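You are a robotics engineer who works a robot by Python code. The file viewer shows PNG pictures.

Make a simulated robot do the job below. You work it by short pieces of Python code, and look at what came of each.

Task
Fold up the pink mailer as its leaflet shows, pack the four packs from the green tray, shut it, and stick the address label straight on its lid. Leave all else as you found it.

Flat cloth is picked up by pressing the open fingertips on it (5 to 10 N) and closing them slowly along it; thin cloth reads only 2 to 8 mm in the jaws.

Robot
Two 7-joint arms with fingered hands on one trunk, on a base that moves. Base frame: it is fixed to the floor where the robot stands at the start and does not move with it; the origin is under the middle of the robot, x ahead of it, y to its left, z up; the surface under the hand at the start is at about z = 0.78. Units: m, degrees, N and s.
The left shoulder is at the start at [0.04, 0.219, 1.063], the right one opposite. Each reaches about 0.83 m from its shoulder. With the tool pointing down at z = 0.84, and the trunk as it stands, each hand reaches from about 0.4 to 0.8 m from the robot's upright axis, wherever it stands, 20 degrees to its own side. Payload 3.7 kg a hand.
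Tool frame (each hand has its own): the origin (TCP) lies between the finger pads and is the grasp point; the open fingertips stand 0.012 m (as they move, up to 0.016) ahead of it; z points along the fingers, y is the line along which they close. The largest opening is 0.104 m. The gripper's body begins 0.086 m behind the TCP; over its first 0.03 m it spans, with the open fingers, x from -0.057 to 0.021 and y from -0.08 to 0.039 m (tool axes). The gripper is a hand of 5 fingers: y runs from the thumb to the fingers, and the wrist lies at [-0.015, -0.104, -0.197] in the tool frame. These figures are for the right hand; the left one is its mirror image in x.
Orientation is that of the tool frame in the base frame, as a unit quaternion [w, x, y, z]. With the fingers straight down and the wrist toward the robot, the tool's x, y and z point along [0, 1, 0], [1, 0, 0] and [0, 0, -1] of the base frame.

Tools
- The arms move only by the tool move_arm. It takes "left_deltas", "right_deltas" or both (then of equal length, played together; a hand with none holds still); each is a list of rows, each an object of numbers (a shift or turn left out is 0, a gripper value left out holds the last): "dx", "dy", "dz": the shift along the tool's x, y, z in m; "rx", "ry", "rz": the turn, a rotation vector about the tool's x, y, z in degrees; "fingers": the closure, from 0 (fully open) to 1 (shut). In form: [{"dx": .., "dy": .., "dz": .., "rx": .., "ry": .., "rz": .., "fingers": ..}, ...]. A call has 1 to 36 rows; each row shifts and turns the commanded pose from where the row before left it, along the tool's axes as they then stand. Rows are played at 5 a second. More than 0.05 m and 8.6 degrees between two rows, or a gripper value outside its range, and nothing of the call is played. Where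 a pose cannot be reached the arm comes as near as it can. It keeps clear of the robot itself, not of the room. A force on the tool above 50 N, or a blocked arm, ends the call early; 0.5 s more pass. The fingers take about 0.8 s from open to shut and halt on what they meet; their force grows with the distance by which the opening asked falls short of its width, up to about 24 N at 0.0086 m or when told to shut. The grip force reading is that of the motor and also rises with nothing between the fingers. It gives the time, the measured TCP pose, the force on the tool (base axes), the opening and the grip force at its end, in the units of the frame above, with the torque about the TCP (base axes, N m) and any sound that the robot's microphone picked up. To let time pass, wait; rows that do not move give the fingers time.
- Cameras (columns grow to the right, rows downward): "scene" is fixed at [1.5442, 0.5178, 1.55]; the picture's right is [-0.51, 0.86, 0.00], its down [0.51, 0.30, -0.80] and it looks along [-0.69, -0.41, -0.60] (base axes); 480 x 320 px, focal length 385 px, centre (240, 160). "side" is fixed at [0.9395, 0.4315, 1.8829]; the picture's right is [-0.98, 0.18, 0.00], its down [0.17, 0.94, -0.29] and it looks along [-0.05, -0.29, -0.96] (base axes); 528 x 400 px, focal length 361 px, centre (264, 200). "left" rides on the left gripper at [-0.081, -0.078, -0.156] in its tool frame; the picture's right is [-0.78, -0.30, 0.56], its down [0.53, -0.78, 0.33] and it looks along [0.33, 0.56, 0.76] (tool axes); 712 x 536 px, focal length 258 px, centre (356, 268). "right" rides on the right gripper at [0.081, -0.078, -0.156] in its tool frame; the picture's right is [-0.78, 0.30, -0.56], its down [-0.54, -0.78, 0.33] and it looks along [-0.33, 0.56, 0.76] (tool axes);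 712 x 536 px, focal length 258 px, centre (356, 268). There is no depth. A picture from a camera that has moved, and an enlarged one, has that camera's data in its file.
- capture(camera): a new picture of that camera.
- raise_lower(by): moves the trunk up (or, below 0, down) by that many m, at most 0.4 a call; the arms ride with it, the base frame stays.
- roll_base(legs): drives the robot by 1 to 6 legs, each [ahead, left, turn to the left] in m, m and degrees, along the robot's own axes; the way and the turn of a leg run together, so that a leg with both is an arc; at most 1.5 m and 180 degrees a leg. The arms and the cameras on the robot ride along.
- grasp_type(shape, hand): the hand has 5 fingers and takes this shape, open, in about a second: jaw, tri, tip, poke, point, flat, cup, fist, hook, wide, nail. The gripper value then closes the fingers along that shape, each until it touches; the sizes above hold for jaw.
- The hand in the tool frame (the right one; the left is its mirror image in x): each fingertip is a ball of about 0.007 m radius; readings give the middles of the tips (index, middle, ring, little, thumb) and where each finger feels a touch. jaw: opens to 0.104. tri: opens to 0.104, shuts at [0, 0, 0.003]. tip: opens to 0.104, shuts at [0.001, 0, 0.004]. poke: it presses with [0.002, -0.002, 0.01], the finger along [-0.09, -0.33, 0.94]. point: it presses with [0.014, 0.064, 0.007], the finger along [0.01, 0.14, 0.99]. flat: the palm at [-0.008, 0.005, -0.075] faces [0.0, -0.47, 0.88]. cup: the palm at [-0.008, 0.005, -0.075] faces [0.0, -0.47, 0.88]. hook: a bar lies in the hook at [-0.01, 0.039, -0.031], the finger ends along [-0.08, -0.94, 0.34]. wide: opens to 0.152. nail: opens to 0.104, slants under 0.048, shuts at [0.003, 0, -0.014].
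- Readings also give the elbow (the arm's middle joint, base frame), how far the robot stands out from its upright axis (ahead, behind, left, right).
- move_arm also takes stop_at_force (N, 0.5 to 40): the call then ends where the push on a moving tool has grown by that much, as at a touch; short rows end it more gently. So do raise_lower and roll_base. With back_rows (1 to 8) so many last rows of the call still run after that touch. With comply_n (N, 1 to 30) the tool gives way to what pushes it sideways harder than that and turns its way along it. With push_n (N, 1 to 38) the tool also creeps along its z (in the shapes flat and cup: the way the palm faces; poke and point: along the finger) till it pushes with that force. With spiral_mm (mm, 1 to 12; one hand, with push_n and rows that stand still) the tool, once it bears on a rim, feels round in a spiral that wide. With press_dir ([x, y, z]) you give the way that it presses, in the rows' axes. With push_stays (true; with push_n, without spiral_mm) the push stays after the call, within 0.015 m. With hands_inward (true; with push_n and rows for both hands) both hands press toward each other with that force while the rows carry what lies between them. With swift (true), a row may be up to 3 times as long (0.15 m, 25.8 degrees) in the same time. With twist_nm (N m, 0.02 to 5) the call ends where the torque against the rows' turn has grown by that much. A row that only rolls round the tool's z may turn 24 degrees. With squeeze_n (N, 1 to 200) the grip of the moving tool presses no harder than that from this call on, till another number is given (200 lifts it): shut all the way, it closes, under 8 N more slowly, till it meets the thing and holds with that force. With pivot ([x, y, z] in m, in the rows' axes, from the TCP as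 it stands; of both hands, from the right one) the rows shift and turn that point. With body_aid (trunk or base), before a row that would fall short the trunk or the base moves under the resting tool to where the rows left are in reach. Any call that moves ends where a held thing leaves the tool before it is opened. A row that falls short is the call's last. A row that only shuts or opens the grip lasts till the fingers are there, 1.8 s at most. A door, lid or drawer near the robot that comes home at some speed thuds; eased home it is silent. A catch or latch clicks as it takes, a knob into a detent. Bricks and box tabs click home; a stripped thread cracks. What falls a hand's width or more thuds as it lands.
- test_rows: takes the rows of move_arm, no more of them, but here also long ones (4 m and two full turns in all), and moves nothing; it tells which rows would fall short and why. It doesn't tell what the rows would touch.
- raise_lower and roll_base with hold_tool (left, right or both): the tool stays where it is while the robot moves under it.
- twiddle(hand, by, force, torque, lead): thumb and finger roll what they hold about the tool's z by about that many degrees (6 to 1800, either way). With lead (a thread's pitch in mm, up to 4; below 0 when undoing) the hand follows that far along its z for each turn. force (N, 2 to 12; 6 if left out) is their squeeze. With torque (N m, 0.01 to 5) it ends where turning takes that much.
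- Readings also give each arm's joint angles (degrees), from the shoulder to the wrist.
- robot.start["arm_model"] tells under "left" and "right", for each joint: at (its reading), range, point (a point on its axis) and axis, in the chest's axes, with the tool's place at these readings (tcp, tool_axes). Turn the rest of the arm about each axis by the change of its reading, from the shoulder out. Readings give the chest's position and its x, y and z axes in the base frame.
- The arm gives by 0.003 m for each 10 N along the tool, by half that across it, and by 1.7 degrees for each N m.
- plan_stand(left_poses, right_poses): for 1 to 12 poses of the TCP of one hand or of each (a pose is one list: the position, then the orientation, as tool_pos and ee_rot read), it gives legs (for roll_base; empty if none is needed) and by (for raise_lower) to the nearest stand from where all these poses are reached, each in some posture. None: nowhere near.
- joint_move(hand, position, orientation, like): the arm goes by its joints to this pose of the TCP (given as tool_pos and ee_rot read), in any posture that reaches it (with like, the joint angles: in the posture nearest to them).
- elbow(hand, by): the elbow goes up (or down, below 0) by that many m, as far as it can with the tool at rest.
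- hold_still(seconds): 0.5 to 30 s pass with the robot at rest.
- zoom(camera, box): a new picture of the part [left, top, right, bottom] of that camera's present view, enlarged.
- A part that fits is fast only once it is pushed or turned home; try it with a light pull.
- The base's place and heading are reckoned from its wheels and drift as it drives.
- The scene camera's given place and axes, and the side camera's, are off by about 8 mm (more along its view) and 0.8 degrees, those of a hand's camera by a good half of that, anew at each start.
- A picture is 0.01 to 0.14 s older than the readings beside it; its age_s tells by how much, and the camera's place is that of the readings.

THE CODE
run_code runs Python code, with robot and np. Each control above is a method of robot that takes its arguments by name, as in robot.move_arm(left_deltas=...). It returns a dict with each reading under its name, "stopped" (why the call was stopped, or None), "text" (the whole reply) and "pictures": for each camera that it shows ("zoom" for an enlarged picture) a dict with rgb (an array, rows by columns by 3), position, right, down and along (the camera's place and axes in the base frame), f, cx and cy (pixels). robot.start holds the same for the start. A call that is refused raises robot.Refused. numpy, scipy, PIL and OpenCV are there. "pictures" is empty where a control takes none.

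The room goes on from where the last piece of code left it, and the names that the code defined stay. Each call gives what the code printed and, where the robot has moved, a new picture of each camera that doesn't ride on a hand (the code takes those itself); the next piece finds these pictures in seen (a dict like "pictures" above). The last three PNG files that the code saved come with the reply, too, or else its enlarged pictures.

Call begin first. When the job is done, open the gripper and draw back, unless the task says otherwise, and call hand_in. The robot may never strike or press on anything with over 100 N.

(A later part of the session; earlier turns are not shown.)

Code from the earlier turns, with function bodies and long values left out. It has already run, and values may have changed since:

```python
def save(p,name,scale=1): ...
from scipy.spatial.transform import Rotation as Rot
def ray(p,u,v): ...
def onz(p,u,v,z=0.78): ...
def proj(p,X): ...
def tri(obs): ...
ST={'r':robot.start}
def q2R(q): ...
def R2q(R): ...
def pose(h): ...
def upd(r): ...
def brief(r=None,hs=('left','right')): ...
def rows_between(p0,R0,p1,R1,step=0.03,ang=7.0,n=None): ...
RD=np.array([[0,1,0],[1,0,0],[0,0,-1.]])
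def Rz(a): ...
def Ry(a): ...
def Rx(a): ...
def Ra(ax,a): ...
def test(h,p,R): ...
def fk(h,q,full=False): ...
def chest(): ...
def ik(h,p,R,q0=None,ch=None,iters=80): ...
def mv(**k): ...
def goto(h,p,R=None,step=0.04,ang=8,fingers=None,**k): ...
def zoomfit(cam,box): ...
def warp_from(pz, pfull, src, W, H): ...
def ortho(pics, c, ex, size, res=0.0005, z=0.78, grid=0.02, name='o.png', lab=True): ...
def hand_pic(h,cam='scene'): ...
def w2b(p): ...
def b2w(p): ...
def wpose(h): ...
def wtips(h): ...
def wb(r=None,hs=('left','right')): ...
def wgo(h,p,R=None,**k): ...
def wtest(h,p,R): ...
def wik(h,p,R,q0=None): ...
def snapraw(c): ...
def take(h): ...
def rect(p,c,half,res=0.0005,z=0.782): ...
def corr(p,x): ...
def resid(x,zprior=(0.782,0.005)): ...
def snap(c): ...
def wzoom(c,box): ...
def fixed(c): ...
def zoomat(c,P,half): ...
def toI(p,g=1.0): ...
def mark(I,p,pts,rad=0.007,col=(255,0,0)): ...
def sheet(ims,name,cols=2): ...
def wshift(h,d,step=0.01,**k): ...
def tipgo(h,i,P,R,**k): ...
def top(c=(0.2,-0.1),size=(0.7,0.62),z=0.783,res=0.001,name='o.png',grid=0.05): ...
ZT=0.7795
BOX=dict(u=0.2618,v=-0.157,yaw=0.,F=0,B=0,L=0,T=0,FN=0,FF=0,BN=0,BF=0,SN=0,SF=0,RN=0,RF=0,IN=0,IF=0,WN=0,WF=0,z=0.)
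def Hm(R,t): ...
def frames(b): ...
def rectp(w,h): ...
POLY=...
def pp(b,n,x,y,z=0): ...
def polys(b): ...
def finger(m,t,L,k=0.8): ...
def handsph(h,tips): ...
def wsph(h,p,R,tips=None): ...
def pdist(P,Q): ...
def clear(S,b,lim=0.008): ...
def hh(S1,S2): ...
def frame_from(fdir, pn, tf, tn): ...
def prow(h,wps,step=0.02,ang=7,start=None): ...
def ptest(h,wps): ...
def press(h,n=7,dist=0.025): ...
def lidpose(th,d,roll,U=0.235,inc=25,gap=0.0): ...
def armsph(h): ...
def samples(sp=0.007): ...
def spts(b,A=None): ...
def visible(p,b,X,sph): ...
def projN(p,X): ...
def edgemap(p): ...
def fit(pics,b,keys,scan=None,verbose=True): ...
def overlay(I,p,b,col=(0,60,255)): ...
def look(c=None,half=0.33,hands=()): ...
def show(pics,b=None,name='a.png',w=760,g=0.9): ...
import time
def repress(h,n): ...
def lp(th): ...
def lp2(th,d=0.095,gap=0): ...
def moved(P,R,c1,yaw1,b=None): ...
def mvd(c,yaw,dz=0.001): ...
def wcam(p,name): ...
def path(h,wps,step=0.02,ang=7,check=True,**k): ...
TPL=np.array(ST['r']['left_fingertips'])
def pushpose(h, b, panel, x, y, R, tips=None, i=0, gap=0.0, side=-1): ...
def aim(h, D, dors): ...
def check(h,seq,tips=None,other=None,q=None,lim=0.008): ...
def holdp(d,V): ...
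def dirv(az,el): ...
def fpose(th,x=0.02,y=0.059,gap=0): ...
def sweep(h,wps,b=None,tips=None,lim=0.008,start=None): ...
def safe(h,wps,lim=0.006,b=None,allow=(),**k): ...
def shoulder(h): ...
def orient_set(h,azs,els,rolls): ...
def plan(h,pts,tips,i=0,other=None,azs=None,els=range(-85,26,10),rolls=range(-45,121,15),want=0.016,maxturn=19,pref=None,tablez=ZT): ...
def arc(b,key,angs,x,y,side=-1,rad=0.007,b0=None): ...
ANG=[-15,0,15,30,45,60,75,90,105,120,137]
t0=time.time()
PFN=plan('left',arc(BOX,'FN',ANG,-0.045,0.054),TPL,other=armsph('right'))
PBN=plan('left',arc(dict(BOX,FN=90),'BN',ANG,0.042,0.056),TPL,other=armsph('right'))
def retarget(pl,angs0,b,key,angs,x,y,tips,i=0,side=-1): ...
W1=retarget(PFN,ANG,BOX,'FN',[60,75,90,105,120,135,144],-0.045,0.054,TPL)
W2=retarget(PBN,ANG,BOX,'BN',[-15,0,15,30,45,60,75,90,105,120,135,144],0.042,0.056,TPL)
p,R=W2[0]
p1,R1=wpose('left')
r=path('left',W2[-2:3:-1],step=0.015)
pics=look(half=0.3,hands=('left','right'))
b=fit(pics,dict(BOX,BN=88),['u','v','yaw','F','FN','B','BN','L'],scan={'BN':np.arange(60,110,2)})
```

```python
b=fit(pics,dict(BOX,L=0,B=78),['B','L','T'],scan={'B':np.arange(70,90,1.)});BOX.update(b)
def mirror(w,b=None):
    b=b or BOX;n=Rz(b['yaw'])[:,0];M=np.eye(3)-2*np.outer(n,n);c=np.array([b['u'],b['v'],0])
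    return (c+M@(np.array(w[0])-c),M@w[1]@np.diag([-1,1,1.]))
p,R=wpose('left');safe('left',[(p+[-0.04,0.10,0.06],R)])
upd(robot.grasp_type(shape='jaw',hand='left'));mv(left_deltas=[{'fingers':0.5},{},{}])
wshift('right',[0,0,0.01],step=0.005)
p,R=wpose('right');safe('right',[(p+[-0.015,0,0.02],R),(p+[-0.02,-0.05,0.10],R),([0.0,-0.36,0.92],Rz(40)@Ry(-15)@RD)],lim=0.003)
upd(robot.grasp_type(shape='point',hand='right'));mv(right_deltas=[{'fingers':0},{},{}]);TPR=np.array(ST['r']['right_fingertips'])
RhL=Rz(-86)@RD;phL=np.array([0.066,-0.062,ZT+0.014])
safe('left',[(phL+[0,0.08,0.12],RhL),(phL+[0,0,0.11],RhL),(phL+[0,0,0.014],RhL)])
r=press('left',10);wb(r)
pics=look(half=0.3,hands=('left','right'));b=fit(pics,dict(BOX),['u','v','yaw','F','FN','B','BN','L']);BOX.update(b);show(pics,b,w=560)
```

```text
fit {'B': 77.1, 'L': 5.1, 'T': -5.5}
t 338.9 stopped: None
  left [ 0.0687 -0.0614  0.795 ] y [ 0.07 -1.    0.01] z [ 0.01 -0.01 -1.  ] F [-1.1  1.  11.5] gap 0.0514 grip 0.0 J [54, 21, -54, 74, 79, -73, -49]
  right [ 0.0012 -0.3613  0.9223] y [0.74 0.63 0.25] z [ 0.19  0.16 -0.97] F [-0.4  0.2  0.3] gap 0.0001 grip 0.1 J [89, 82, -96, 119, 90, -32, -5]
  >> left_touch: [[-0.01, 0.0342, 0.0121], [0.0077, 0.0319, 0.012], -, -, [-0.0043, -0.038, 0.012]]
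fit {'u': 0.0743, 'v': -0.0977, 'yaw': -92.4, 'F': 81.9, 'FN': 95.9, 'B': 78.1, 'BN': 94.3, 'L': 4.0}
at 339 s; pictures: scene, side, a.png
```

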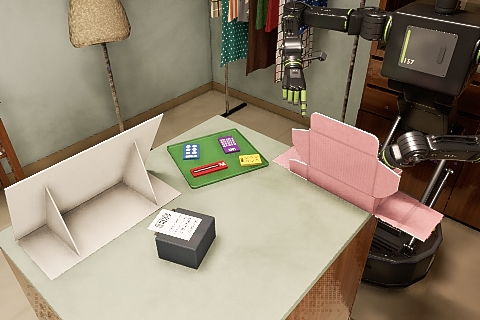

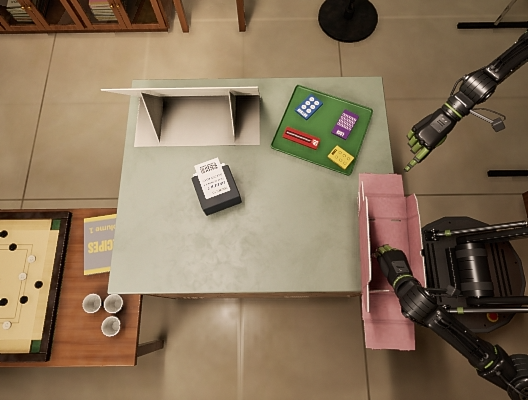

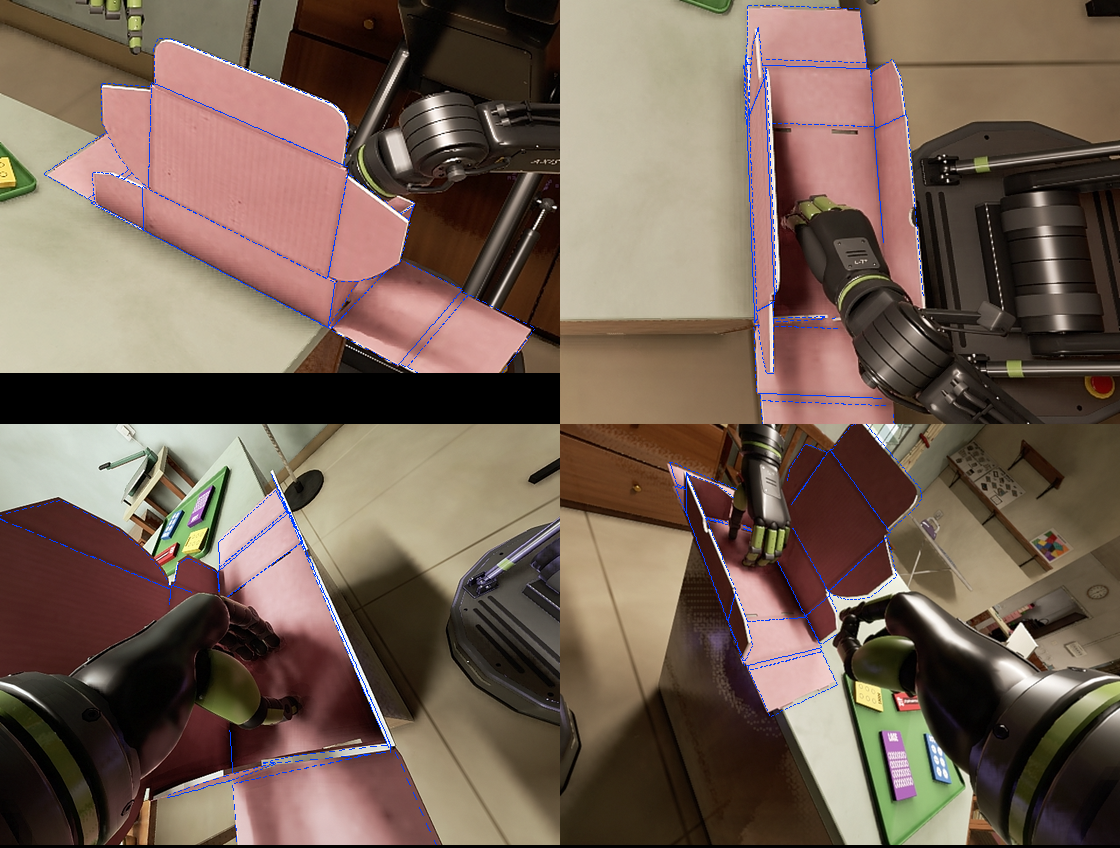

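```python
PFF=[mirror(w) for w in PFN];PBF=[mirror(w) for w in PBN]
A1=[-15,0,15,30,45,60,75,90,105,120,133,141]
W1=retarget(PFF,ANG,BOX,'FF',A1,0.038,0.054,TPR)
W2=retarget(PBF,ANG,dict(BOX,FF=92),'BF',A1,-0.036,0.056,TPR)
for W,k,bb in((W1,'FF',BOX),(W2,'BF',dict(BOX,FF=92))):
    for w,a in zip(W,A1):
        S=wsph('right',*w);c=[x for x in clear(S,dict(bb,**{k:max(a,0)}),0.008) if not x.startswith(k+':index')]
        if c or a==141: print(k,a,c,hh(S,armsph('left')))
p,R=W1[0]
safe('right',[(p+[-0.04,-0.03,0.04],R),(p+[-0.015,0,0],R),(p,R)])
r=path('right',W1[1:],step=0.006,ang=4,stop_at_force=12);wb(r,['right'])
r=path('right',W1[-2:4:-1],step=0.015)
pics=look(half=0.3,hands=('left','right'));b=fit(pics,dict(BOX,FF=90),['u','v','yaw','F','FF'],scan={'FF':np.arange(60,110,2)});BOX.update(b);show(pics[1:3],b,w=560)
```

```text
FF 141 [] index-middle:64
BF -15 ['BF:thumb:4'] thumb-middle:164
BF 0 ['BF:thumb:7'] index-middle:161
BF 141 [] index-middle:55
Traceback (most recent call last):
  File "code49", line 11, in <module>
    safe('right',[(p+[-0.04,-0.03,0.04],R),(p+[-0.015,0,0],R),(p,R)])
    ~~~~^^^^^^^^^^^^^^^^^^^^^^^^^^^^^^^^^^^^^^^^^^^^^^^^^^^^^^^^^^^^^
  File "code43", line 18, in safe
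    k.setdefault('step',0.035);k.setdefault('ang',8);return path(h,wps,**k)
                                                            ~~~~^^^^^^^^^^^
  File "code41", line 6, in path
    if 'short' in t: raise RuntimeError('NOT RUN '+t)
                     ^^^^^^^^^^^^^^^^^^^^^^^^^^^^^^^^
RuntimeError: NOT RUN right hand would fall short: row 3, 4 (row 3: joint 4 at its end (1 is at the shoulder); short by 0.007 m and 1.0 degrees; another posture of the arm reaches the last pose; with body_aid the robot looks for a place from which the rows are in reach)
at 339 s; pictures: scene, side
```

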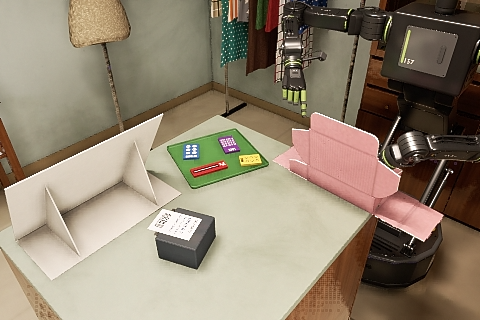

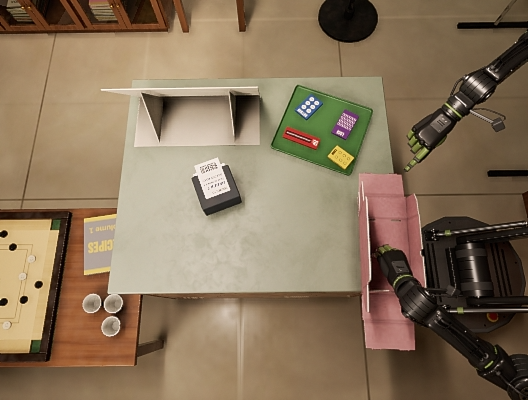

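```python
p,R=W1[0]
safe('right',[(p+[0.0,-0.06,0.05],R),(p+[-0.003,-0.04,0],R),(p,R)])
r=path('right',W1[1:],step=0.006,ang=4,stop_at_force=12);wb(r,['right'])
r=path('right',W1[-2:4:-1],step=0.015)
pics=look(half=0.3,hands=('left','right'));b=fit(pics,dict(BOX,FF=90),['u','v','yaw','F','FF'],scan={'FF':np.arange(60,110,2)});BOX.update(b);show(pics[1:3],b,w=560)
```

```text
t 349.0 stopped: None
  right [ 0.0303 -0.2313  0.8075] y [0.21 0.9  0.39] z [ 0.33  0.31 -0.89] F [ 0.9 -0.3  0.2] gap 0.0001 grip 0.0 J [84, 56, -116, 102, -11, 12, 67]
  >> left_touch: [[-0.0103, 0.0346, 0.013], -, -, -, [-0.004, -0.0377, 0.0119]]
  >> right_touch: [[0.0189, 0.0688, 0.0049], -, -, -, -]
fit {'u': 0.0747, 'v': -0.0978, 'yaw': -92.4, 'F': 83.0, 'FF': 95.7}
at 352 s; pictures: scene, side, a.png
```

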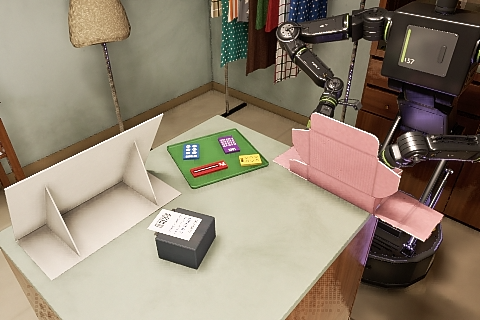

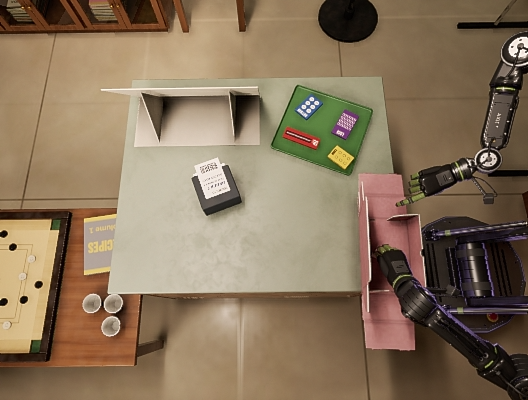

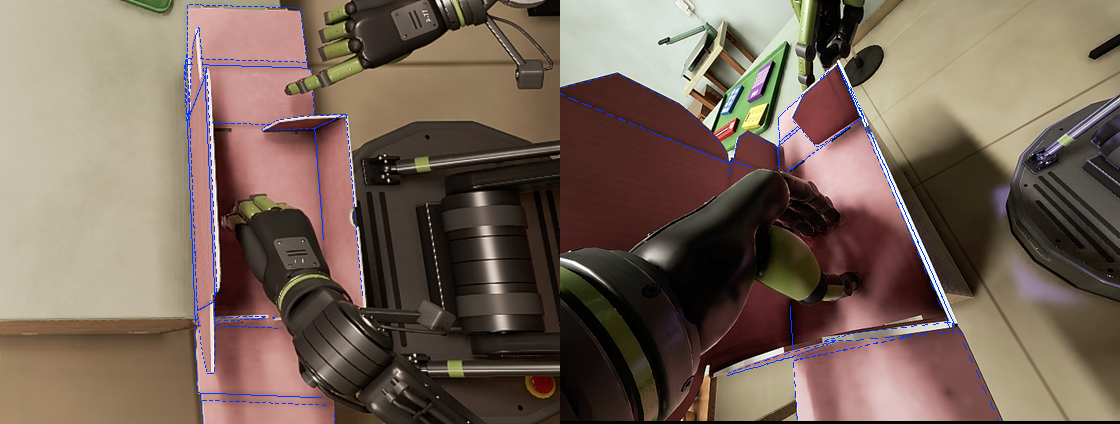

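```python
A1=[-13,0,15,30,45,60,75,90,105,120,130,137]
W2=retarget(PBF,ANG,BOX,'BF',A1,-0.039,0.056,TPR)
p,R=W2[0];p1,R1=wpose('right')
safe('right',[(p1+[0.0,-0.08,0.03],R1),(np.array([0.09,-0.40,0.88]),R),(p+[0.01,-0.08,0.025],R),(p,R)],lim=0.004)
r=path('right',W2[1:],step=0.006,ang=4,stop_at_force=12);wb(r,['right'])
r=path('right',W2[-2:4:-1],step=0.015)
pics=look(half=0.3,hands=('left','right'));b=fit(pics,dict(BOX,BF=90),['u','v','yaw','F','B','L','BF'],scan={'BF':np.arange(60,110,2),'B':np.arange(65,90,1.)});BOX.update(b);show(pics,b,w=560)
```

```text
t 363.7 stopped: None
  right [ 0.0543 -0.1949  0.8464] y [ 0.95  0.02 -0.32] z [-0.31  0.21 -0.93] F [-0.8 -1.7  0.9] gap 0.0002 grip 0.1 J [102, 33, -119, 96, 84, -48, 72]
  >> left_touch: [[-0.0098, 0.0348, 0.012], [0.0081, 0.0322, 0.0122], -, -, [-0.0038, -0.0383, 0.0121]]
  >> right_touch: [[0.0182, 0.0676, 0.0058], -, -, -, -]
fit {'u': 0.0729, 'v': -0.0971, 'yaw': -92.5, 'F': 83.7, 'B': 76.0, 'L': 0.0, 'BF': 96.5}
at 366 s; pictures: scene, side, a.png
```

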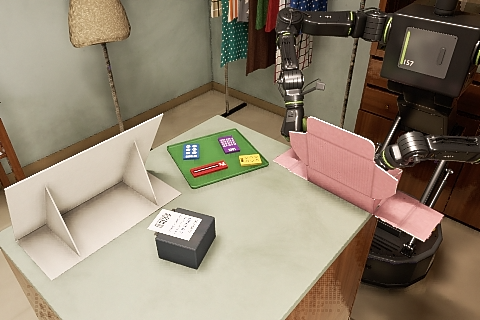

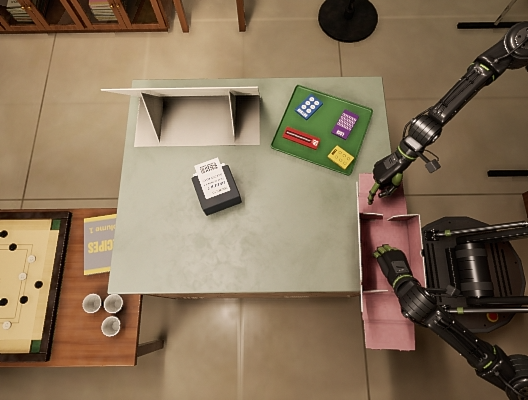

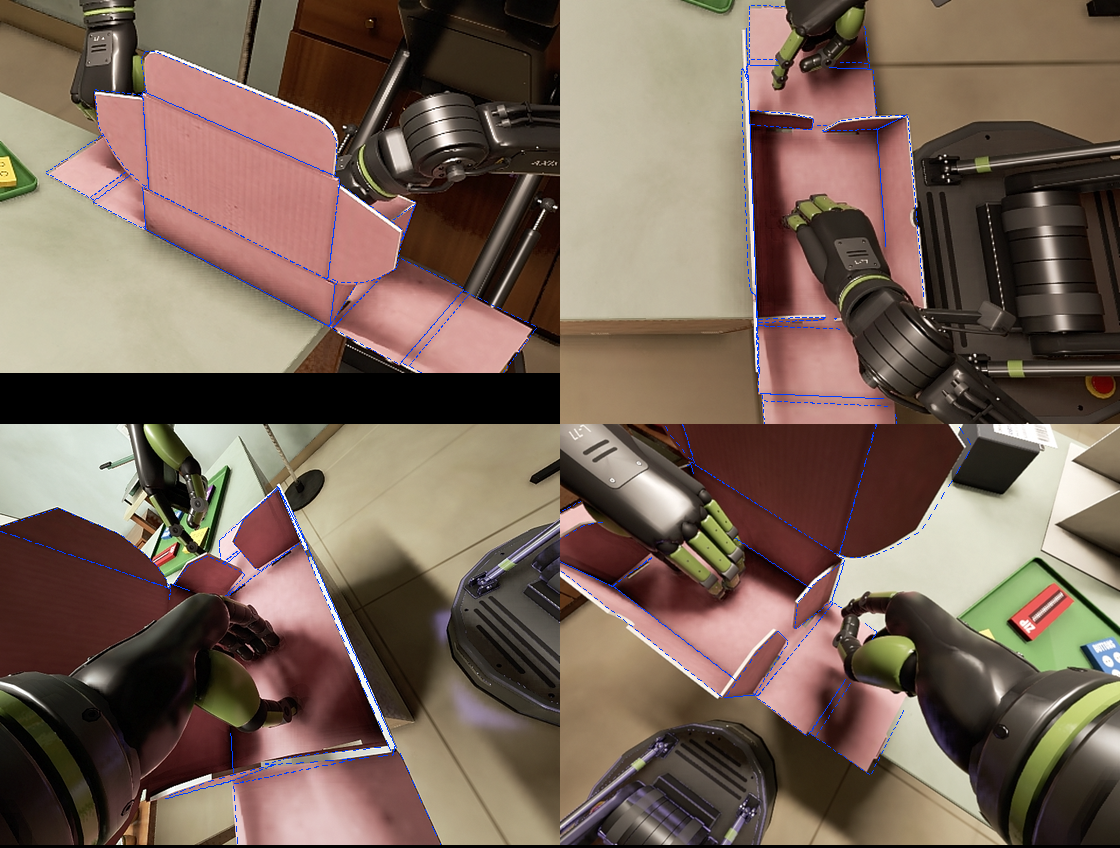

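```python
AB=[62,70,78,85,92]
PB=plan('right',arc(BOX,'B',AB,0.095,0.058),TPR,other=armsph('left'),azs=range(40,151,10),els=range(-75,-14,10))
check('right',[(w,dict(BOX,B=max(a,BOX['B'])),a) for w,a in zip(PB,AB)],TPR,armsph('left'),lim=0.012)
p,R=PB[0];p1,R1=wpose('right')
wp=[(p1+[0.0,-0.10,0.02],R1),(np.array([p[0],-0.40,0.88]),R),(p+[0.005,-0.07,0.02],R),(p,R)]
print(sweep('right',wp),ptest('right',wp))
```

```text
plan [(60, -15, 60), (60, -15, 60), (70, -15, 75), (70, -15, 75), (60, -15, 75)] cost [61.5, 66.2, 53.6, 49.6, 57.5]
62 [37, 24, -23, 58, 103, -60, -20]  ['B:index:8', 'B:thumb:5', 'BF:index:8', 'BF:thumb:5', 'WF:index:11', 'WF:thumb:9', 'SF:little:8', 'RF:little:9', 'IF:little:11', 'table:little:9'] index-ring:107
70 [34, 21, -14, 62, 95, -64, -18]  ['B:index:1', 'B:thumb:7', 'L:index:6', 'BF:index:1', 'BF:thumb:6', 'WF:index:5', 'WF:thumb:9', 'SF:little:12'] index-ring:103
78 [41, 19, -14, 49, 98, -76, -12]  ['B:index:-0', 'B:thumb:10', 'L:index:5', 'BF:index:-0', 'BF:thumb:9', 'WF:index:5', 'WF:thumb:7', 'SF:little:10'] index-ring:98
85 [39, 20, -14, 52, 98, -76, -11]  ['B:index:0', 'B:thumb:9', 'L:index:5', 'BF:index:0', 'BF:thumb:9', 'WF:index:6', 'WF:thumb:5'] index-ring:94
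92 [28, 22, -11, 71, 93, -64, 1]  ['B:index:-2', 'B:thumb:9', 'L:index:4', 'BF:index:-2', 'BF:thumb:7', 'WF:index:4', 'WF:thumb:5'] index-ring:90
({'B:thumb': (5.0, 3), 'BF:thumb': (5.0, 3)}, 'index-ring:112') every row is in reach
at 366 s; pictures: scene, side
```

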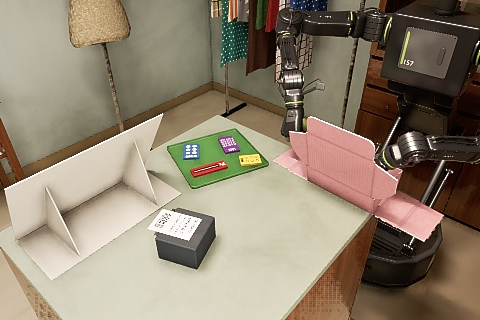

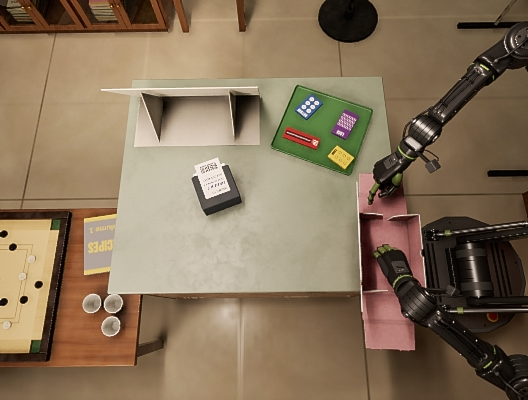

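```python
AB=[70,76,82,88,95]
pts=[(pp(dict(BOX,B=a),'T',0.07,0.052,-0.0085),dict(BOX,B=max(a,BOX['B']))) for a in AB]
PB=plan('right',pts,TPR,other=armsph('left'),azs=range(0,71,10),els=range(-75,-14,10))
check('right',[(w,dict(BOX,B=max(a,BOX['B'])),a) for w,a in zip(PB,AB)],TPR,armsph('left'),lim=0.012)
p,R=PB[0];p1,R1=wpose('right')
wp=[(p1+[-0.02,-0.08,0.03],R1),(np.array([0.08,-0.36,1.02]),R),(p+[-0.02,-0.08,0.05],R),(p+[0,0,0.04],R),(p,R)]
print(sweep('right',wp),ptest('right',wp))
```

```text
plan [(10, -65, 90), (0, -55, 90), (0, -45, 75), (0, -35, 60), (0, -25, 45)] cost [40.1, 75.4, 72.5, 71.1, 70.2]
70 [101, 15, -85, 57, 85, -80, 121]  ['T:index:8', 'T:middle:10', 'T:thumb:11'] little-palm:198
76 [93, 20, -73, 79, 62, -86, 145]  ['T:index:-7'] little-wrist:174
82 [85, 25, -67, 97, 49, -89, 136]  ['T:index:-7'] ring-wrist:172
88 [80, 29, -67, 110, 37, -91, 127]  ['T:index:-7'] thumb-wrist:165
95 [74, 32, -68, 122, 24, -93, 117]  ['T:index:-7'] thumb-wrist:157
({}, 'index-middle:138') every row is in reach
at 366 s; pictures: scene, side
```

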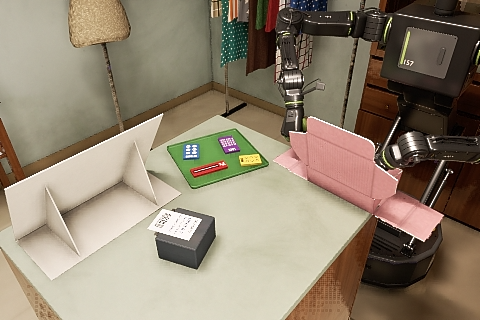

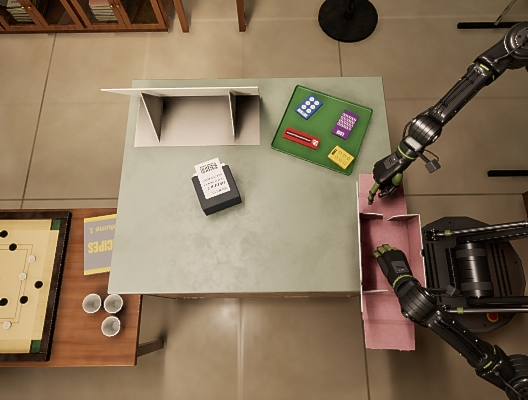

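```python
p1,R1=wpose('right')
safe('right',[(p1+[-0.02,-0.08,0.03],R1),(np.array([0.06,-0.36,1.0]),Rz(10)@Ry(-10)@RD)])
upd(robot.grasp_type(shape='jaw',hand='right'));mv(right_deltas=[{'fingers':0},{},{}])
Rj=Rz(-2)@RD
def jb(a): return pushpose('right',dict(BOX,B=a),'T',0.05,0.046,Rj,i=1)
p,R=jb(71)
safe('right',[(np.array([0.08,-0.33,1.11]),R),(p+[0,0,0.06],R),(p,R)])
r=path('right',[jb(a) for a in(80,88,96)],step=0.008,stop_at_force=8);wb(r,['right'])
pics=look(half=0.3,hands=('left',));b=fit(pics,dict(BOX,B=91,L=3),['B','L','T'])
p,R=jb(81);path('right',[(p,R)],step=0.01);wshift('right',[0,0,0.06],step=0.02)
pics=look(half=0.3,hands=('left',));b=fit(pics,dict(BOX,B=86,L=2),['u','v','yaw','F','B','L','T']);BOX.update(b);show(pics[:2],b,w=560)
```

```text
Traceback (most recent call last):
  File "code54", line 8, in <module>
    safe('right',[(np.array([0.08,-0.33,1.11]),R),(p+[0,0,0.06],R),(p,R)])
    ~~~~^^^^^^^^^^^^^^^^^^^^^^^^^^^^^^^^^^^^^^^^^^^^^^^^^^^^^^^^^^^^^^^^^^
  File "code43", line 17, in safe
    if w or float(m.rsplit(':',1)[1])<8: raise RuntimeError(f'UNSAFE {h} {w} {m}')
                                         ^^^^^^^^^^^^^^^^^^^^^^^^^^^^^^^^^^^^^^^^^
RuntimeError: UNSAFE right {'T:index': (1.0, 2), 'T:ring': (3.0, 2)} thumb-palm:131
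at 370 s; pictures: scene, side
```

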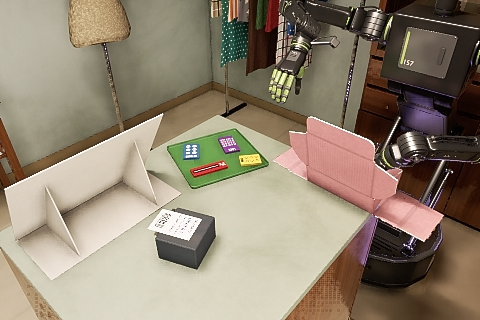

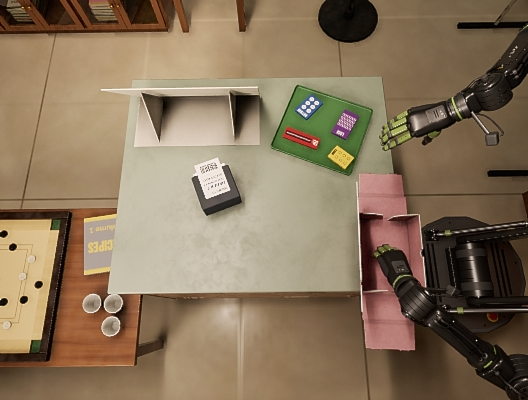

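```python
def jb(a): return pushpose('right',dict(BOX,B=a),'T',0.05,0.05,Rj,i=1)
p,R=jb(69)
safe('right',[(np.array([0.08,-0.33,1.11]),R),(p+[0,0,0.06],R),(p,R)],lim=0.004)
r=path('right',[jb(a) for a in(80,88,95)],step=0.008,stop_at_force=8);wb(r,['right'])
pics=look(half=0.3,hands=('left',));b=fit(pics,dict(BOX,B=92,L=3),['B','L','T'],scan={'B':np.arange(84,100,1.)})
p,R=jb(78);path('right',[(p,R)],step=0.01);wshift('right',[0,0,0.06],step=0.02)
pics=look(half=0.3,hands=('left',));b=fit(pics,dict(BOX,B=86,L=2),['u','v','yaw','F','B','L','T'],scan={'B':np.arange(76,94,1.)});BOX.update(b);show(pics[:2],b,w=560)
```

```text
t 381.1 stopped: None
  right [ 0.0756 -0.1379  1.0507] y [ 1.   -0.04 -0.  ] z [-0. -0. -1.] F [ 0.6  0.  -0.9] gap 0.0979 grip 0.1 J [122, 21, -107, 96, 82, -73, 79]
  >> left_touch: [[-0.0099, 0.0345, 0.0119], [0.0081, 0.0324, 0.0121], -, -, [-0.0041, -0.0393, 0.0108]]
fit {'B': 91.8, 'L': 4.1, 'T': -3.0}
fit {'u': 0.0741, 'v': -0.0968, 'yaw': -92.5, 'F': 83.5, 'B': 88.7, 'L': 1.1, 'T': -2.5}
at 387 s; pictures: scene, side, a.png
```

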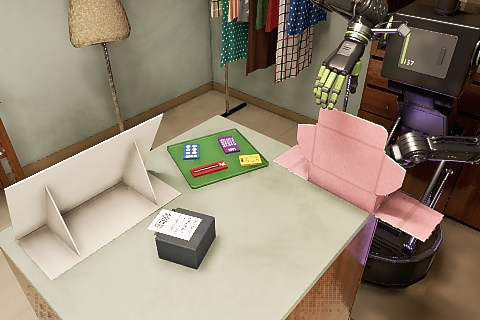

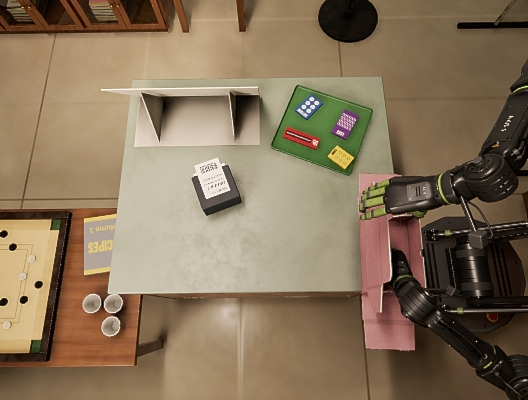

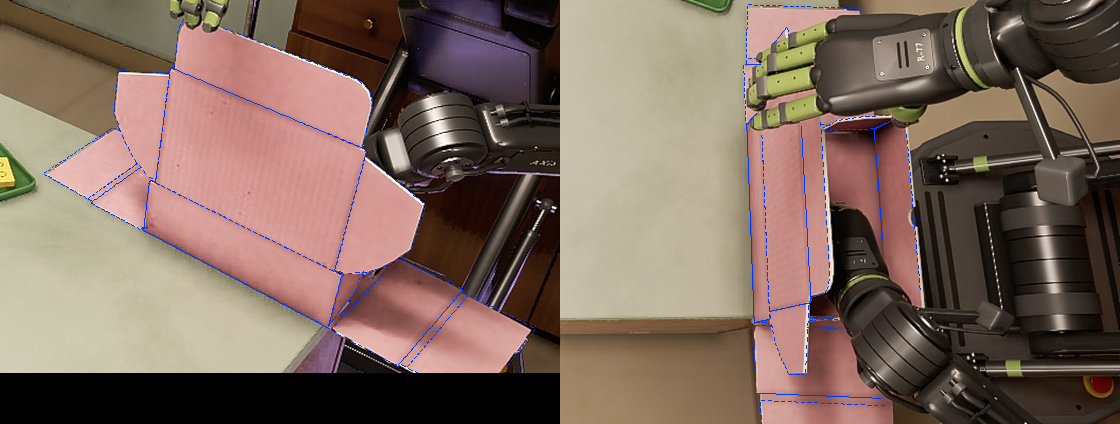

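```python
p1,R1=wpose('right')
safe('right',[(np.array([0.04,-0.33,1.10]),R1),(np.array([-0.02,-0.36,0.95]),Rz(35)@Ry(-20)@RD)])
upd(robot.grasp_type(shape='point',hand='right'));mv(right_deltas=[{'fingers':0},{},{}]);TPR=np.array(ST['r']['right_fingertips'])
def fposeR(a): return pushpose('right',dict(BOX,F=a),'F',-0.04,0.058,mirror(fpose(100))[1],TPR)
p,R=fposeR(70)
safe('right',[(p+[-0.01,-0.14,0.07],R),(p+[-0.015,-0.05,0.01],R),(p,R)])
r=path('right',[fposeR(a) for a in(80,86,93)],step=0.003,stop_at_force=5);wb(r,['right'])
path('right',[fposeR(68)],step=0.01)
pics=look(half=0.3,hands=('left','right'));b=fit(pics,dict(BOX,F=88),['u','v','yaw','F','B','L','FF','BF']);BOX.update(b);show(pics[2:],b,w=560)
print(frames(BOX)['SF'][:3,:3].round(2),pp(BOX,'SF',0.076,0.06))
AS=[-16,0,12,25,40,55,70,82,90]
pts=[(pp(dict(BOX,SF=a),'SF',np.interp(a,[0,25,55],[0.068,0.066,0.04]),0.06,-0.0085),dict(BOX,SF=max(a,0))) for a in AS]
PS=plan('right',pts,TPR,other=armsph('left'),azs=range(0,101,10),els=range(-45,36,10))
check('right',[(w,bb,a) for w,a,(_,bb) in zip(PS,AS,pts)],TPR,armsph('left'),lim=0.012)
```

```text
t 401.9 stopped: None
  right [-0.0656 -0.1505  0.8148] y [0.95 0.2  0.24] z [ 0.02  0.73 -0.68] F [-3.7  0.3 -0.4] gap 0.0958 grip 0.1 J [64, 58, -107, 123, 152, 23, -38]
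  >> left_touch: [[-0.0103, 0.0341, 0.012], [0.0082, 0.032, 0.0116], -, -, [-0.0035, -0.0367, 0.0114]]
  >> right_touch: [[0.0104, 0.0672, -0.0018], -, -, -, -]
fit {'u': 0.0744, 'v': -0.0968, 'yaw': -92.1, 'F': 89.8, 'B': 88.0, 'L': 1.7, 'FF': 97.6, 'BF': 96.2}
[[-1.   -0.04  0.  ]
 [ 0.04 -1.    0.  ]
 [ 0.    0.    1.  ]] [-0.0082 -0.2708  0.781 ]
plan [(10, -5, 90), (10, 5, 90), (10, 5, 90), (10, 5, 75), (20, 5, 60), (30, 5, 45), (30, -5, 45), (30, -5, 45), (30, -5, 45)] cost [2.3, 4.0, 2.6, 1.7, 1.3, 1.2, 0.8, 0.8, 0.8]
-16 [3, 45, -63, 104, 97, 48, 29]  ['table:index:8'] index-index:171
0 [-1, 40, -57, 97, 78, 50, 42]  ['SF:index:-0', 'RF:index:4', 'IF:index:8', 'table:index:8'] index-index:172
12 [-4, 40, -52, 100, 77, 46, 41]  ['SF:index:-0', 'RF:index:4', 'IF:index:9', 'table:index:8'] index-middle:170
25 [-7, 41, -48, 103, 79, 42, 23]  ['SF:index:-0', 'RF:index:5', 'IF:index:9'] index-middle:164
40 [-2, 48, -48, 103, 73, 34, 22]  ['SF:index:0', 'RF:index:5', 'IF:index:9'] index-middle:151
55 [6, 53, -51, 101, 60, 29, 26]  ['SF:index:-0', 'RF:index:6', 'IF:index:11'] index-middle:137
70 [-3, 52, -35, 112, 96, 9, -11]  ['SF:index:-0', 'SF:thumb:12', 'RF:index:6', 'IF:index:11'] index-middle:125
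82 [6, 56, -48, 114, 105, 17, -16]  ['SF:index:0', 'RF:index:6'] index-middle:114
90 [11, 57, -55, 114, 108, 21, -17]  ['FF:index:8', 'SF:index:-0', 'RF:index:6'] index-middle:107
at 403 s; pictures: scene, side, a.png
```

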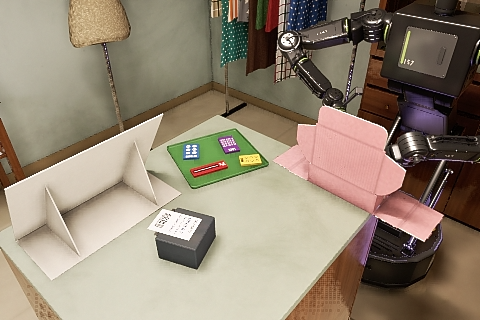

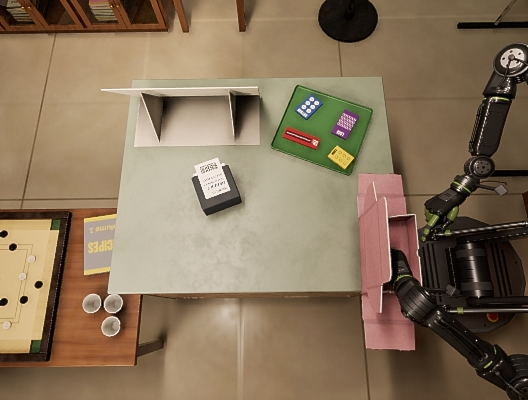

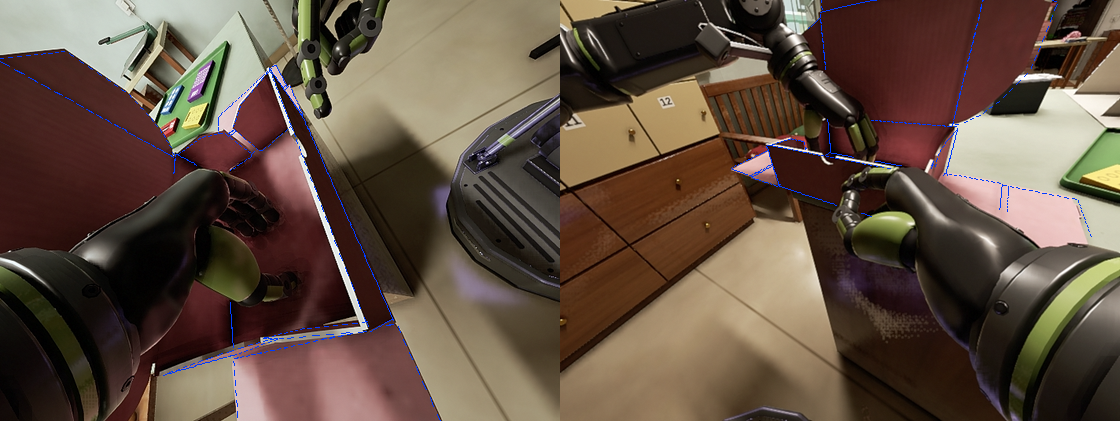

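```python
repress('left',17)
p,R=PS[0];p1,R1=wpose('right')
safe('right',[(p1+[-0.01,-0.12,0.0],R1),(p+[-0.025,-0.01,0.0],R),(p,R)],lim=0.005)
r=path('right',PS[1:5],step=0.005,ang=4,stop_at_force=12);wb(r)
pics=look(half=0.3,hands=('left',));b=fit(pics,dict(BOX,SF=40),['u','v','yaw','SF'],scan={'SF':np.arange(20,55,2.)});BOX.update(b);show(pics[:2],b,w=560)
```

```text
t 411.6 stopped: None
  left [ 0.0673 -0.0619  0.7954] y [ 0.07 -1.   -0.01] z [ 0.01  0.01 -1.  ] F [ 0.2 -0.5 16.9] gap 0.0509 grip 0.3 J [55, 21, -54, 74, 79, -74, -48]
  right [-0.0326 -0.2433  0.7725] y [ 0.81 -0.41  0.43] z [ 0.54  0.8  -0.26] F [ 0.  -1.3 -0.6] gap 0.0003 grip 0.1 J [15, 54, -72, 104, 86, 48, 17]
  >> left_touch: [[-0.0102, 0.0335, 0.0122], [0.0071, 0.0319, 0.0116], -, -, [-0.0039, -0.0378, 0.0114]]
  >> right_touch: [[0.0191, 0.0684, 0.006], -, -, -, -]
fit {'u': 0.0746, 'v': -0.0971, 'yaw': -92.1, 'SF': 38.6}
at 412 s; pictures: scene, side, a.png
```

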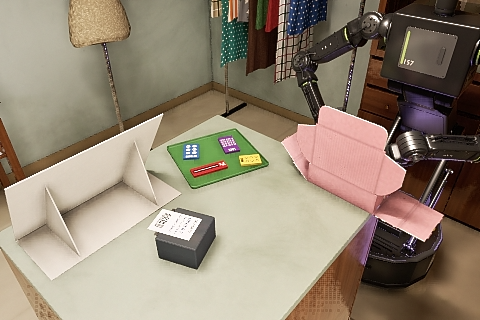

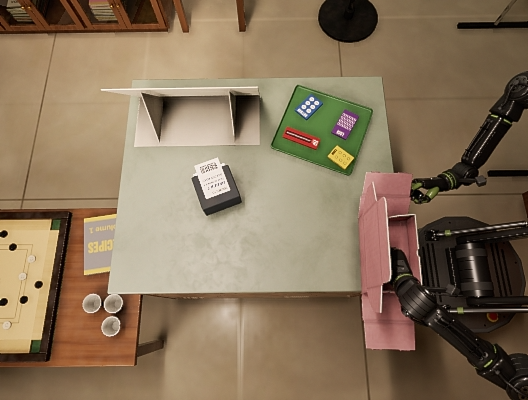

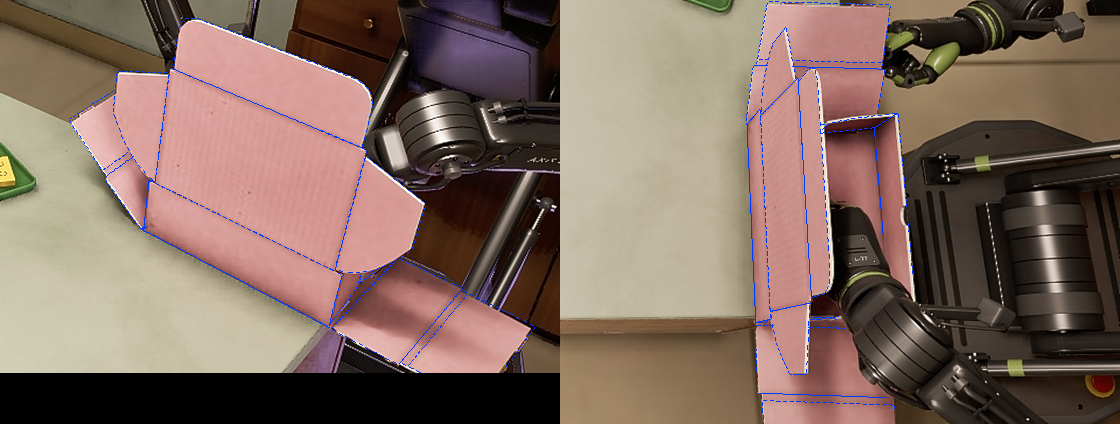

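```python
r=path('right',PS[5:],step=0.005,ang=4,stop_at_force=7);wb(r)
pics=look(half=0.3,hands=('left','right'));b=fit(pics,dict(BOX,SF=88),['u','v','yaw','SF','RF','B','F'],scan={'SF':np.arange(70,95,2.)});BOX.update(b);show(pics,b,w=560)
```

```text
t 414.9 stopped: None
  left [ 0.0672 -0.062   0.7954] y [ 0.07 -1.   -0.01] z [ 0.01  0.01 -1.  ] F [ 0.3 -0.4 16.8] gap 0.0509 grip 0.6 J [55, 21, -54, 74, 79, -74, -48]
  right [-0.0203 -0.2212  0.8012] y [ 0.87 -0.11  0.48] z [ 0.38  0.76 -0.53] F [ 0.1 -1.  -0.9] gap 0.0003 grip 0.1 J [24, 60, -71, 115, 108, 28, -12]
  >> left_touch: [[-0.01, 0.0344, 0.012], [0.0072, 0.0324, 0.0118], -, -, [-0.0039, -0.037, 0.0131]]
  >> right_touch: [[0.0189, 0.0657, 0.0046], -, -, -, -]
fit {'u': 0.0747, 'v': -0.097, 'yaw': -92.0, 'SF': 92.8, 'RF': -2.3, 'B': 88.1, 'F': 89.7}
at 415 s; pictures: scene, side, a.png
```

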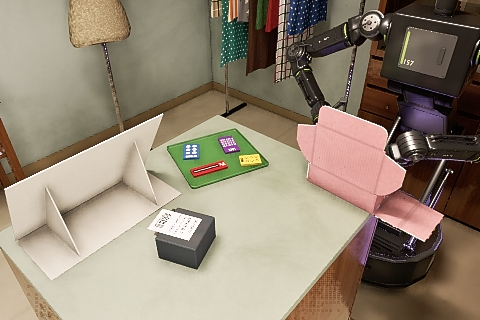

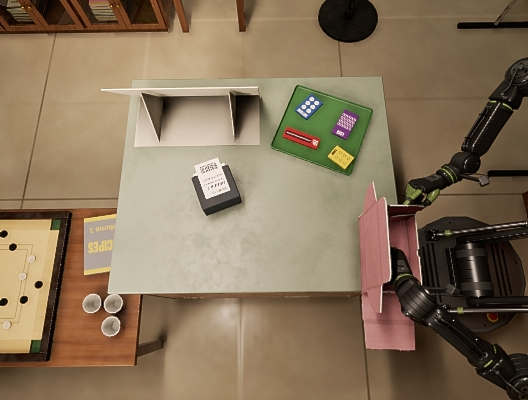

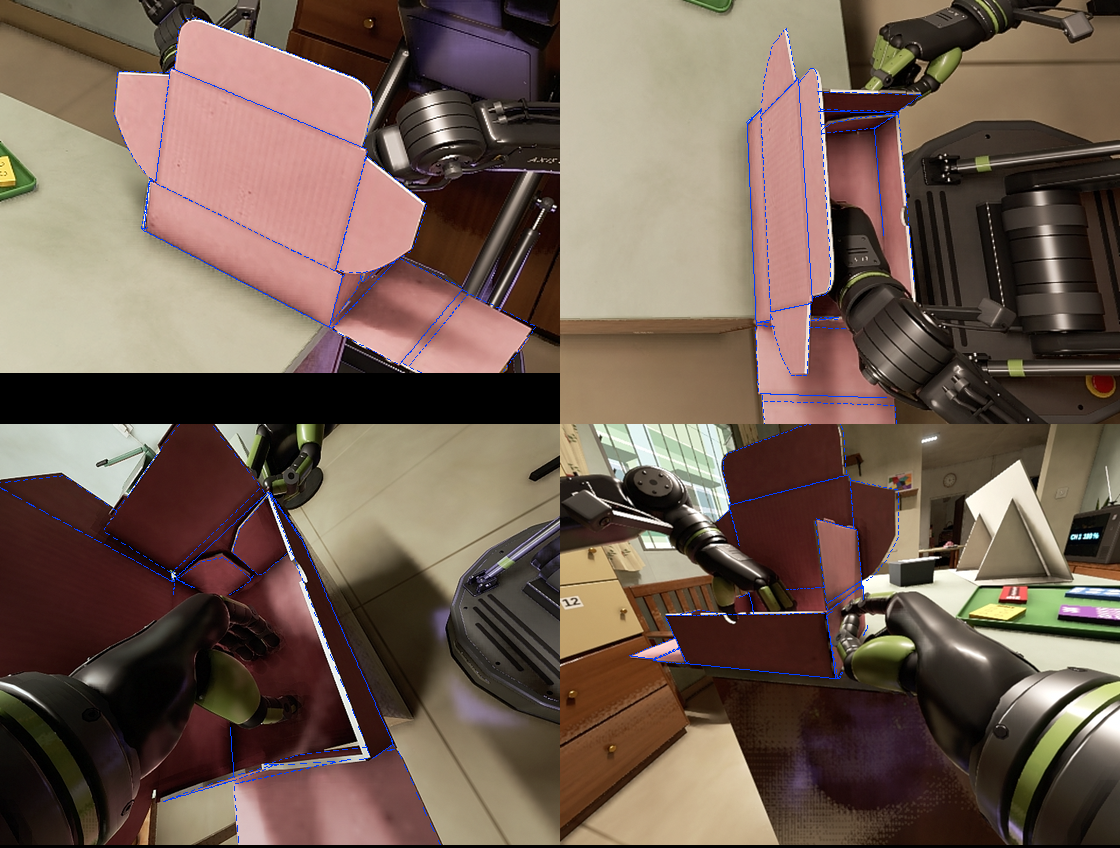

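```python
path('right',PS[-2:3:-1],step=0.012)
pics=look(half=0.3,hands=('left','right'));b=fit(pics,dict(BOX,SF=60,RF=0),['SF','RF','B','F'],scan={'SF':np.arange(44,90,2.)});BOX.update(b)
p1,R1=wpose('right')
safe('right',[(p1+[-0.02,-0.06,0.0],R1),(np.array([0.02,-0.40,0.90]),Rx(30)@Rz(70)@RD)],allow=('SF:index','RF:index'),lim=0.005)
upd(robot.grasp_type(shape='jaw',hand='right'));JT={}
for f in(0,0.25,0.5,0.75,0.9):
    r=mv(right_deltas=[{'fingers':f},{},{}]);JT[f]=np.array(r['right_fingertips']);print(f,JT[f].tolist())
mv(right_deltas=[{'fingers':0.2},{},{}])
def jtips(h,f):
    k=sorted(JT);A=np.array([JT[x] for x in k]);T=np.array([[np.interp(f,k,A[:,i,j]) for j in range(3)] for i in range(5)]);return T*([1,1,1] if h=='right' else [-1,1,1])
def rollpose(h,phi,b=None,ell=0.05,zA=0.036,vc=-0.012,maxtilt=50,S=90,squeeze=0.0,gapA=0.0005):
    s='F' if h=='right' else 'N';b=dict(b or BOX,**{'S'+s:S,'R'+s:phi/2,'I'+s:phi/2});sg=1 if s=='F' else -1
    B=pp(b,'I'+s,-sg*vc,ell,-0.0085);A=pp(dict(b,**{'S'+s:90}),'S'+s,-sg*vc,zA,-(0.010+gapA))
    inw=-sg*Rz(b['yaw'])[:,0];d=B-A;tilt=min(np.degrees(np.arctan2(d[2],d@inw)),maxtilt);gap=np.linalg.norm(d)
    if np.degrees(np.arctan2(d[2],d@inw))>maxtilt: gap=min(gap,0.094)
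    y=inw*np.cos(np.radians(tilt))+np.array([0,0,np.sin(np.radians(tilt))]);z=inw*np.sin(np.radians(tilt))-np.array([0,0,np.cos(np.radians(tilt))])
    R=np.c_[np.cross(y,z),y,z];k=sorted(JT);f=float(np.interp(gap-squeeze,[JT[x][0,1]-JT[x][4,1] for x in k][::-1],k[::-1]))
    T=jtips(h,f);return (B-R@np.array([0,T[0,1],T[0,2]]),R,f),b,tilt
q=None
for S_,phi in[(50,0),(60,0),(75,0),(90,0),(90,30),(90,60),(90,90),(90,120),(90,150),(90,170),(90,180)]:
    w,bb,t=rollpose('right',phi,S=S_);q,e,ea,el=wik('right',w[0],w[1],q);Sp=wsph('right',w[0],w[1],jtips('right',w[2]))
    print(S_,phi,round(t),round(w[2],2),q.round().astype(int).tolist(),round(e,3),clear(Sp,bb,0.005),hh(Sp,armsph('left')),'minz',(Sp[:,2]-Sp[:,3]).min().round(3),clear(armsph('left'),bb,0.02)[-3:] if phi==90 else '')
```

```text
fit {'SF': 54.8, 'RF': -0.9, 'B': 88.2, 'F': 89.5}
0 [[0.0056, 0.059, 0.0027], [-0.0111, 0.0586, 0.0038], [-0.0272, 0.0596, -0.0008], [-0.0417, 0.0535, -0.0174], [0.0003, -0.0592, 0.0013]]
0.25 [[0.0058, 0.0468, 0.0034], [-0.0116, 0.0449, 0.0042], [-0.0276, 0.0469, -0.0002], [-0.0416, 0.0444, -0.0133], [0.0006, -0.0465, 0.0032]]
0.5 [[0.0059, 0.0327, 0.0041], [-0.0114, 0.0325, 0.004], [-0.0271, 0.034, 0.0001], [-0.0432, 0.036, -0.0118], [-0.0004, -0.034, 0.003]]
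0.75 [[0.006, 0.0188, 0.003], [-0.0105, 0.0199, 0.0034], [-0.0265, 0.0214, -0.0003], [-0.0431, 0.0235, -0.0124], [-0.0001, -0.0203, 0.0027]]
0.9 [[0.0057, 0.0118, 0.004], [-0.0105, 0.0116, 0.0044], [-0.0269, 0.0134, -0.0002], [-0.0433, 0.0146, -0.0118], [0.0001, -0.0133, 0.0029]]
50 0 50 0.24 [57, 44, -73, 44, -14, 88, 69] 0.0 ['IF:index:-0', 'IF:middle:-5', 'IF:ring:-2'] middle-middle:181 minz 0.794 
60 0 50 0.24 [57, 46, -71, 51, -15, 84, 72] 0.0 ['IF:index:0', 'IF:middle:-3', 'IF:ring:1'] middle-middle:168 minz 0.809 
75 0 50 0.26 [57, 46, -70, 58, -17, 77, 75] 0.0 ['IF:index:-0', 'IF:middle:0', 'IF:ring:2'] middle-middle:145 minz 0.825 
90 0 50 0.25 [56, 45, -69, 63, -18, 72, 77] 0.0 ['IF:index:-0', 'IF:middle:1', 'IF:ring:3'] middle-middle:116 minz 0.83 
90 30 50 0.24 [56, 43, -68, 65, -19, 68, 78] 0.0 ['IF:index:-0', 'IF:middle:-0', 'IF:ring:4'] middle-middle:89 minz 0.827 
90 60 50 0.26 [54, 40, -68, 64, -21, 66, 77] 0.0 ['IF:index:0', 'IF:middle:-1', 'IF:ring:3'] middle-middle:62 minz 0.813 
90 90 37 0.35 [60, 41, -73, 70, -32, 58, 87] 0.0 ['SF:thumb:1', 'IF:index:-0', 'IF:middle:-1', 'IF:ring:3'] middle-middle:42 minz 0.809 ['base:thumb:2', 'FN:thumb:18', 'table:middle:4']
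90 120 19 0.49 [69, 40, -82, 76, -50, 54, 106] 0.0 ['SF:thumb:1', 'IF:index:-0', 'IF:middle:-0', 'IF:ring:4'] middle-middle:31 minz 0.809 
90 150 -1 0.65 [78, 35, -89, 79, -70, 58, 126] 0.0 ['SF:thumb:0', 'IF:index:-0', 'IF:middle:0', 'IF:ring:4'] middle-middle:28 minz 0.809 
90 170 -18 0.78 [81, 28, -92, 77, -84, 67, 138] 0.0 ['SF:thumb:0', 'RF:thumb:2', 'IF:index:0', 'IF:middle:1', 'IF:ring:4'] middle-middle:26 minz 0.798 
90 180 -28 0.85 [82, 23, -94, 75, -90, 74, 143] 0.0 ['FF:index:-3', 'FF:middle:-3', 'BF:middle:1', 'BF:ring:1', 'SF:thumb:-3', 'RF:thumb:-3', 'IF:index:0', 'IF:middle:0', 'IF:ring:4', 'IF:thumb:3'] middle-middle:25 minz 0.796
at 430 s; pictures: scene, side, 442_zoom.png, 443_zoom.png
```

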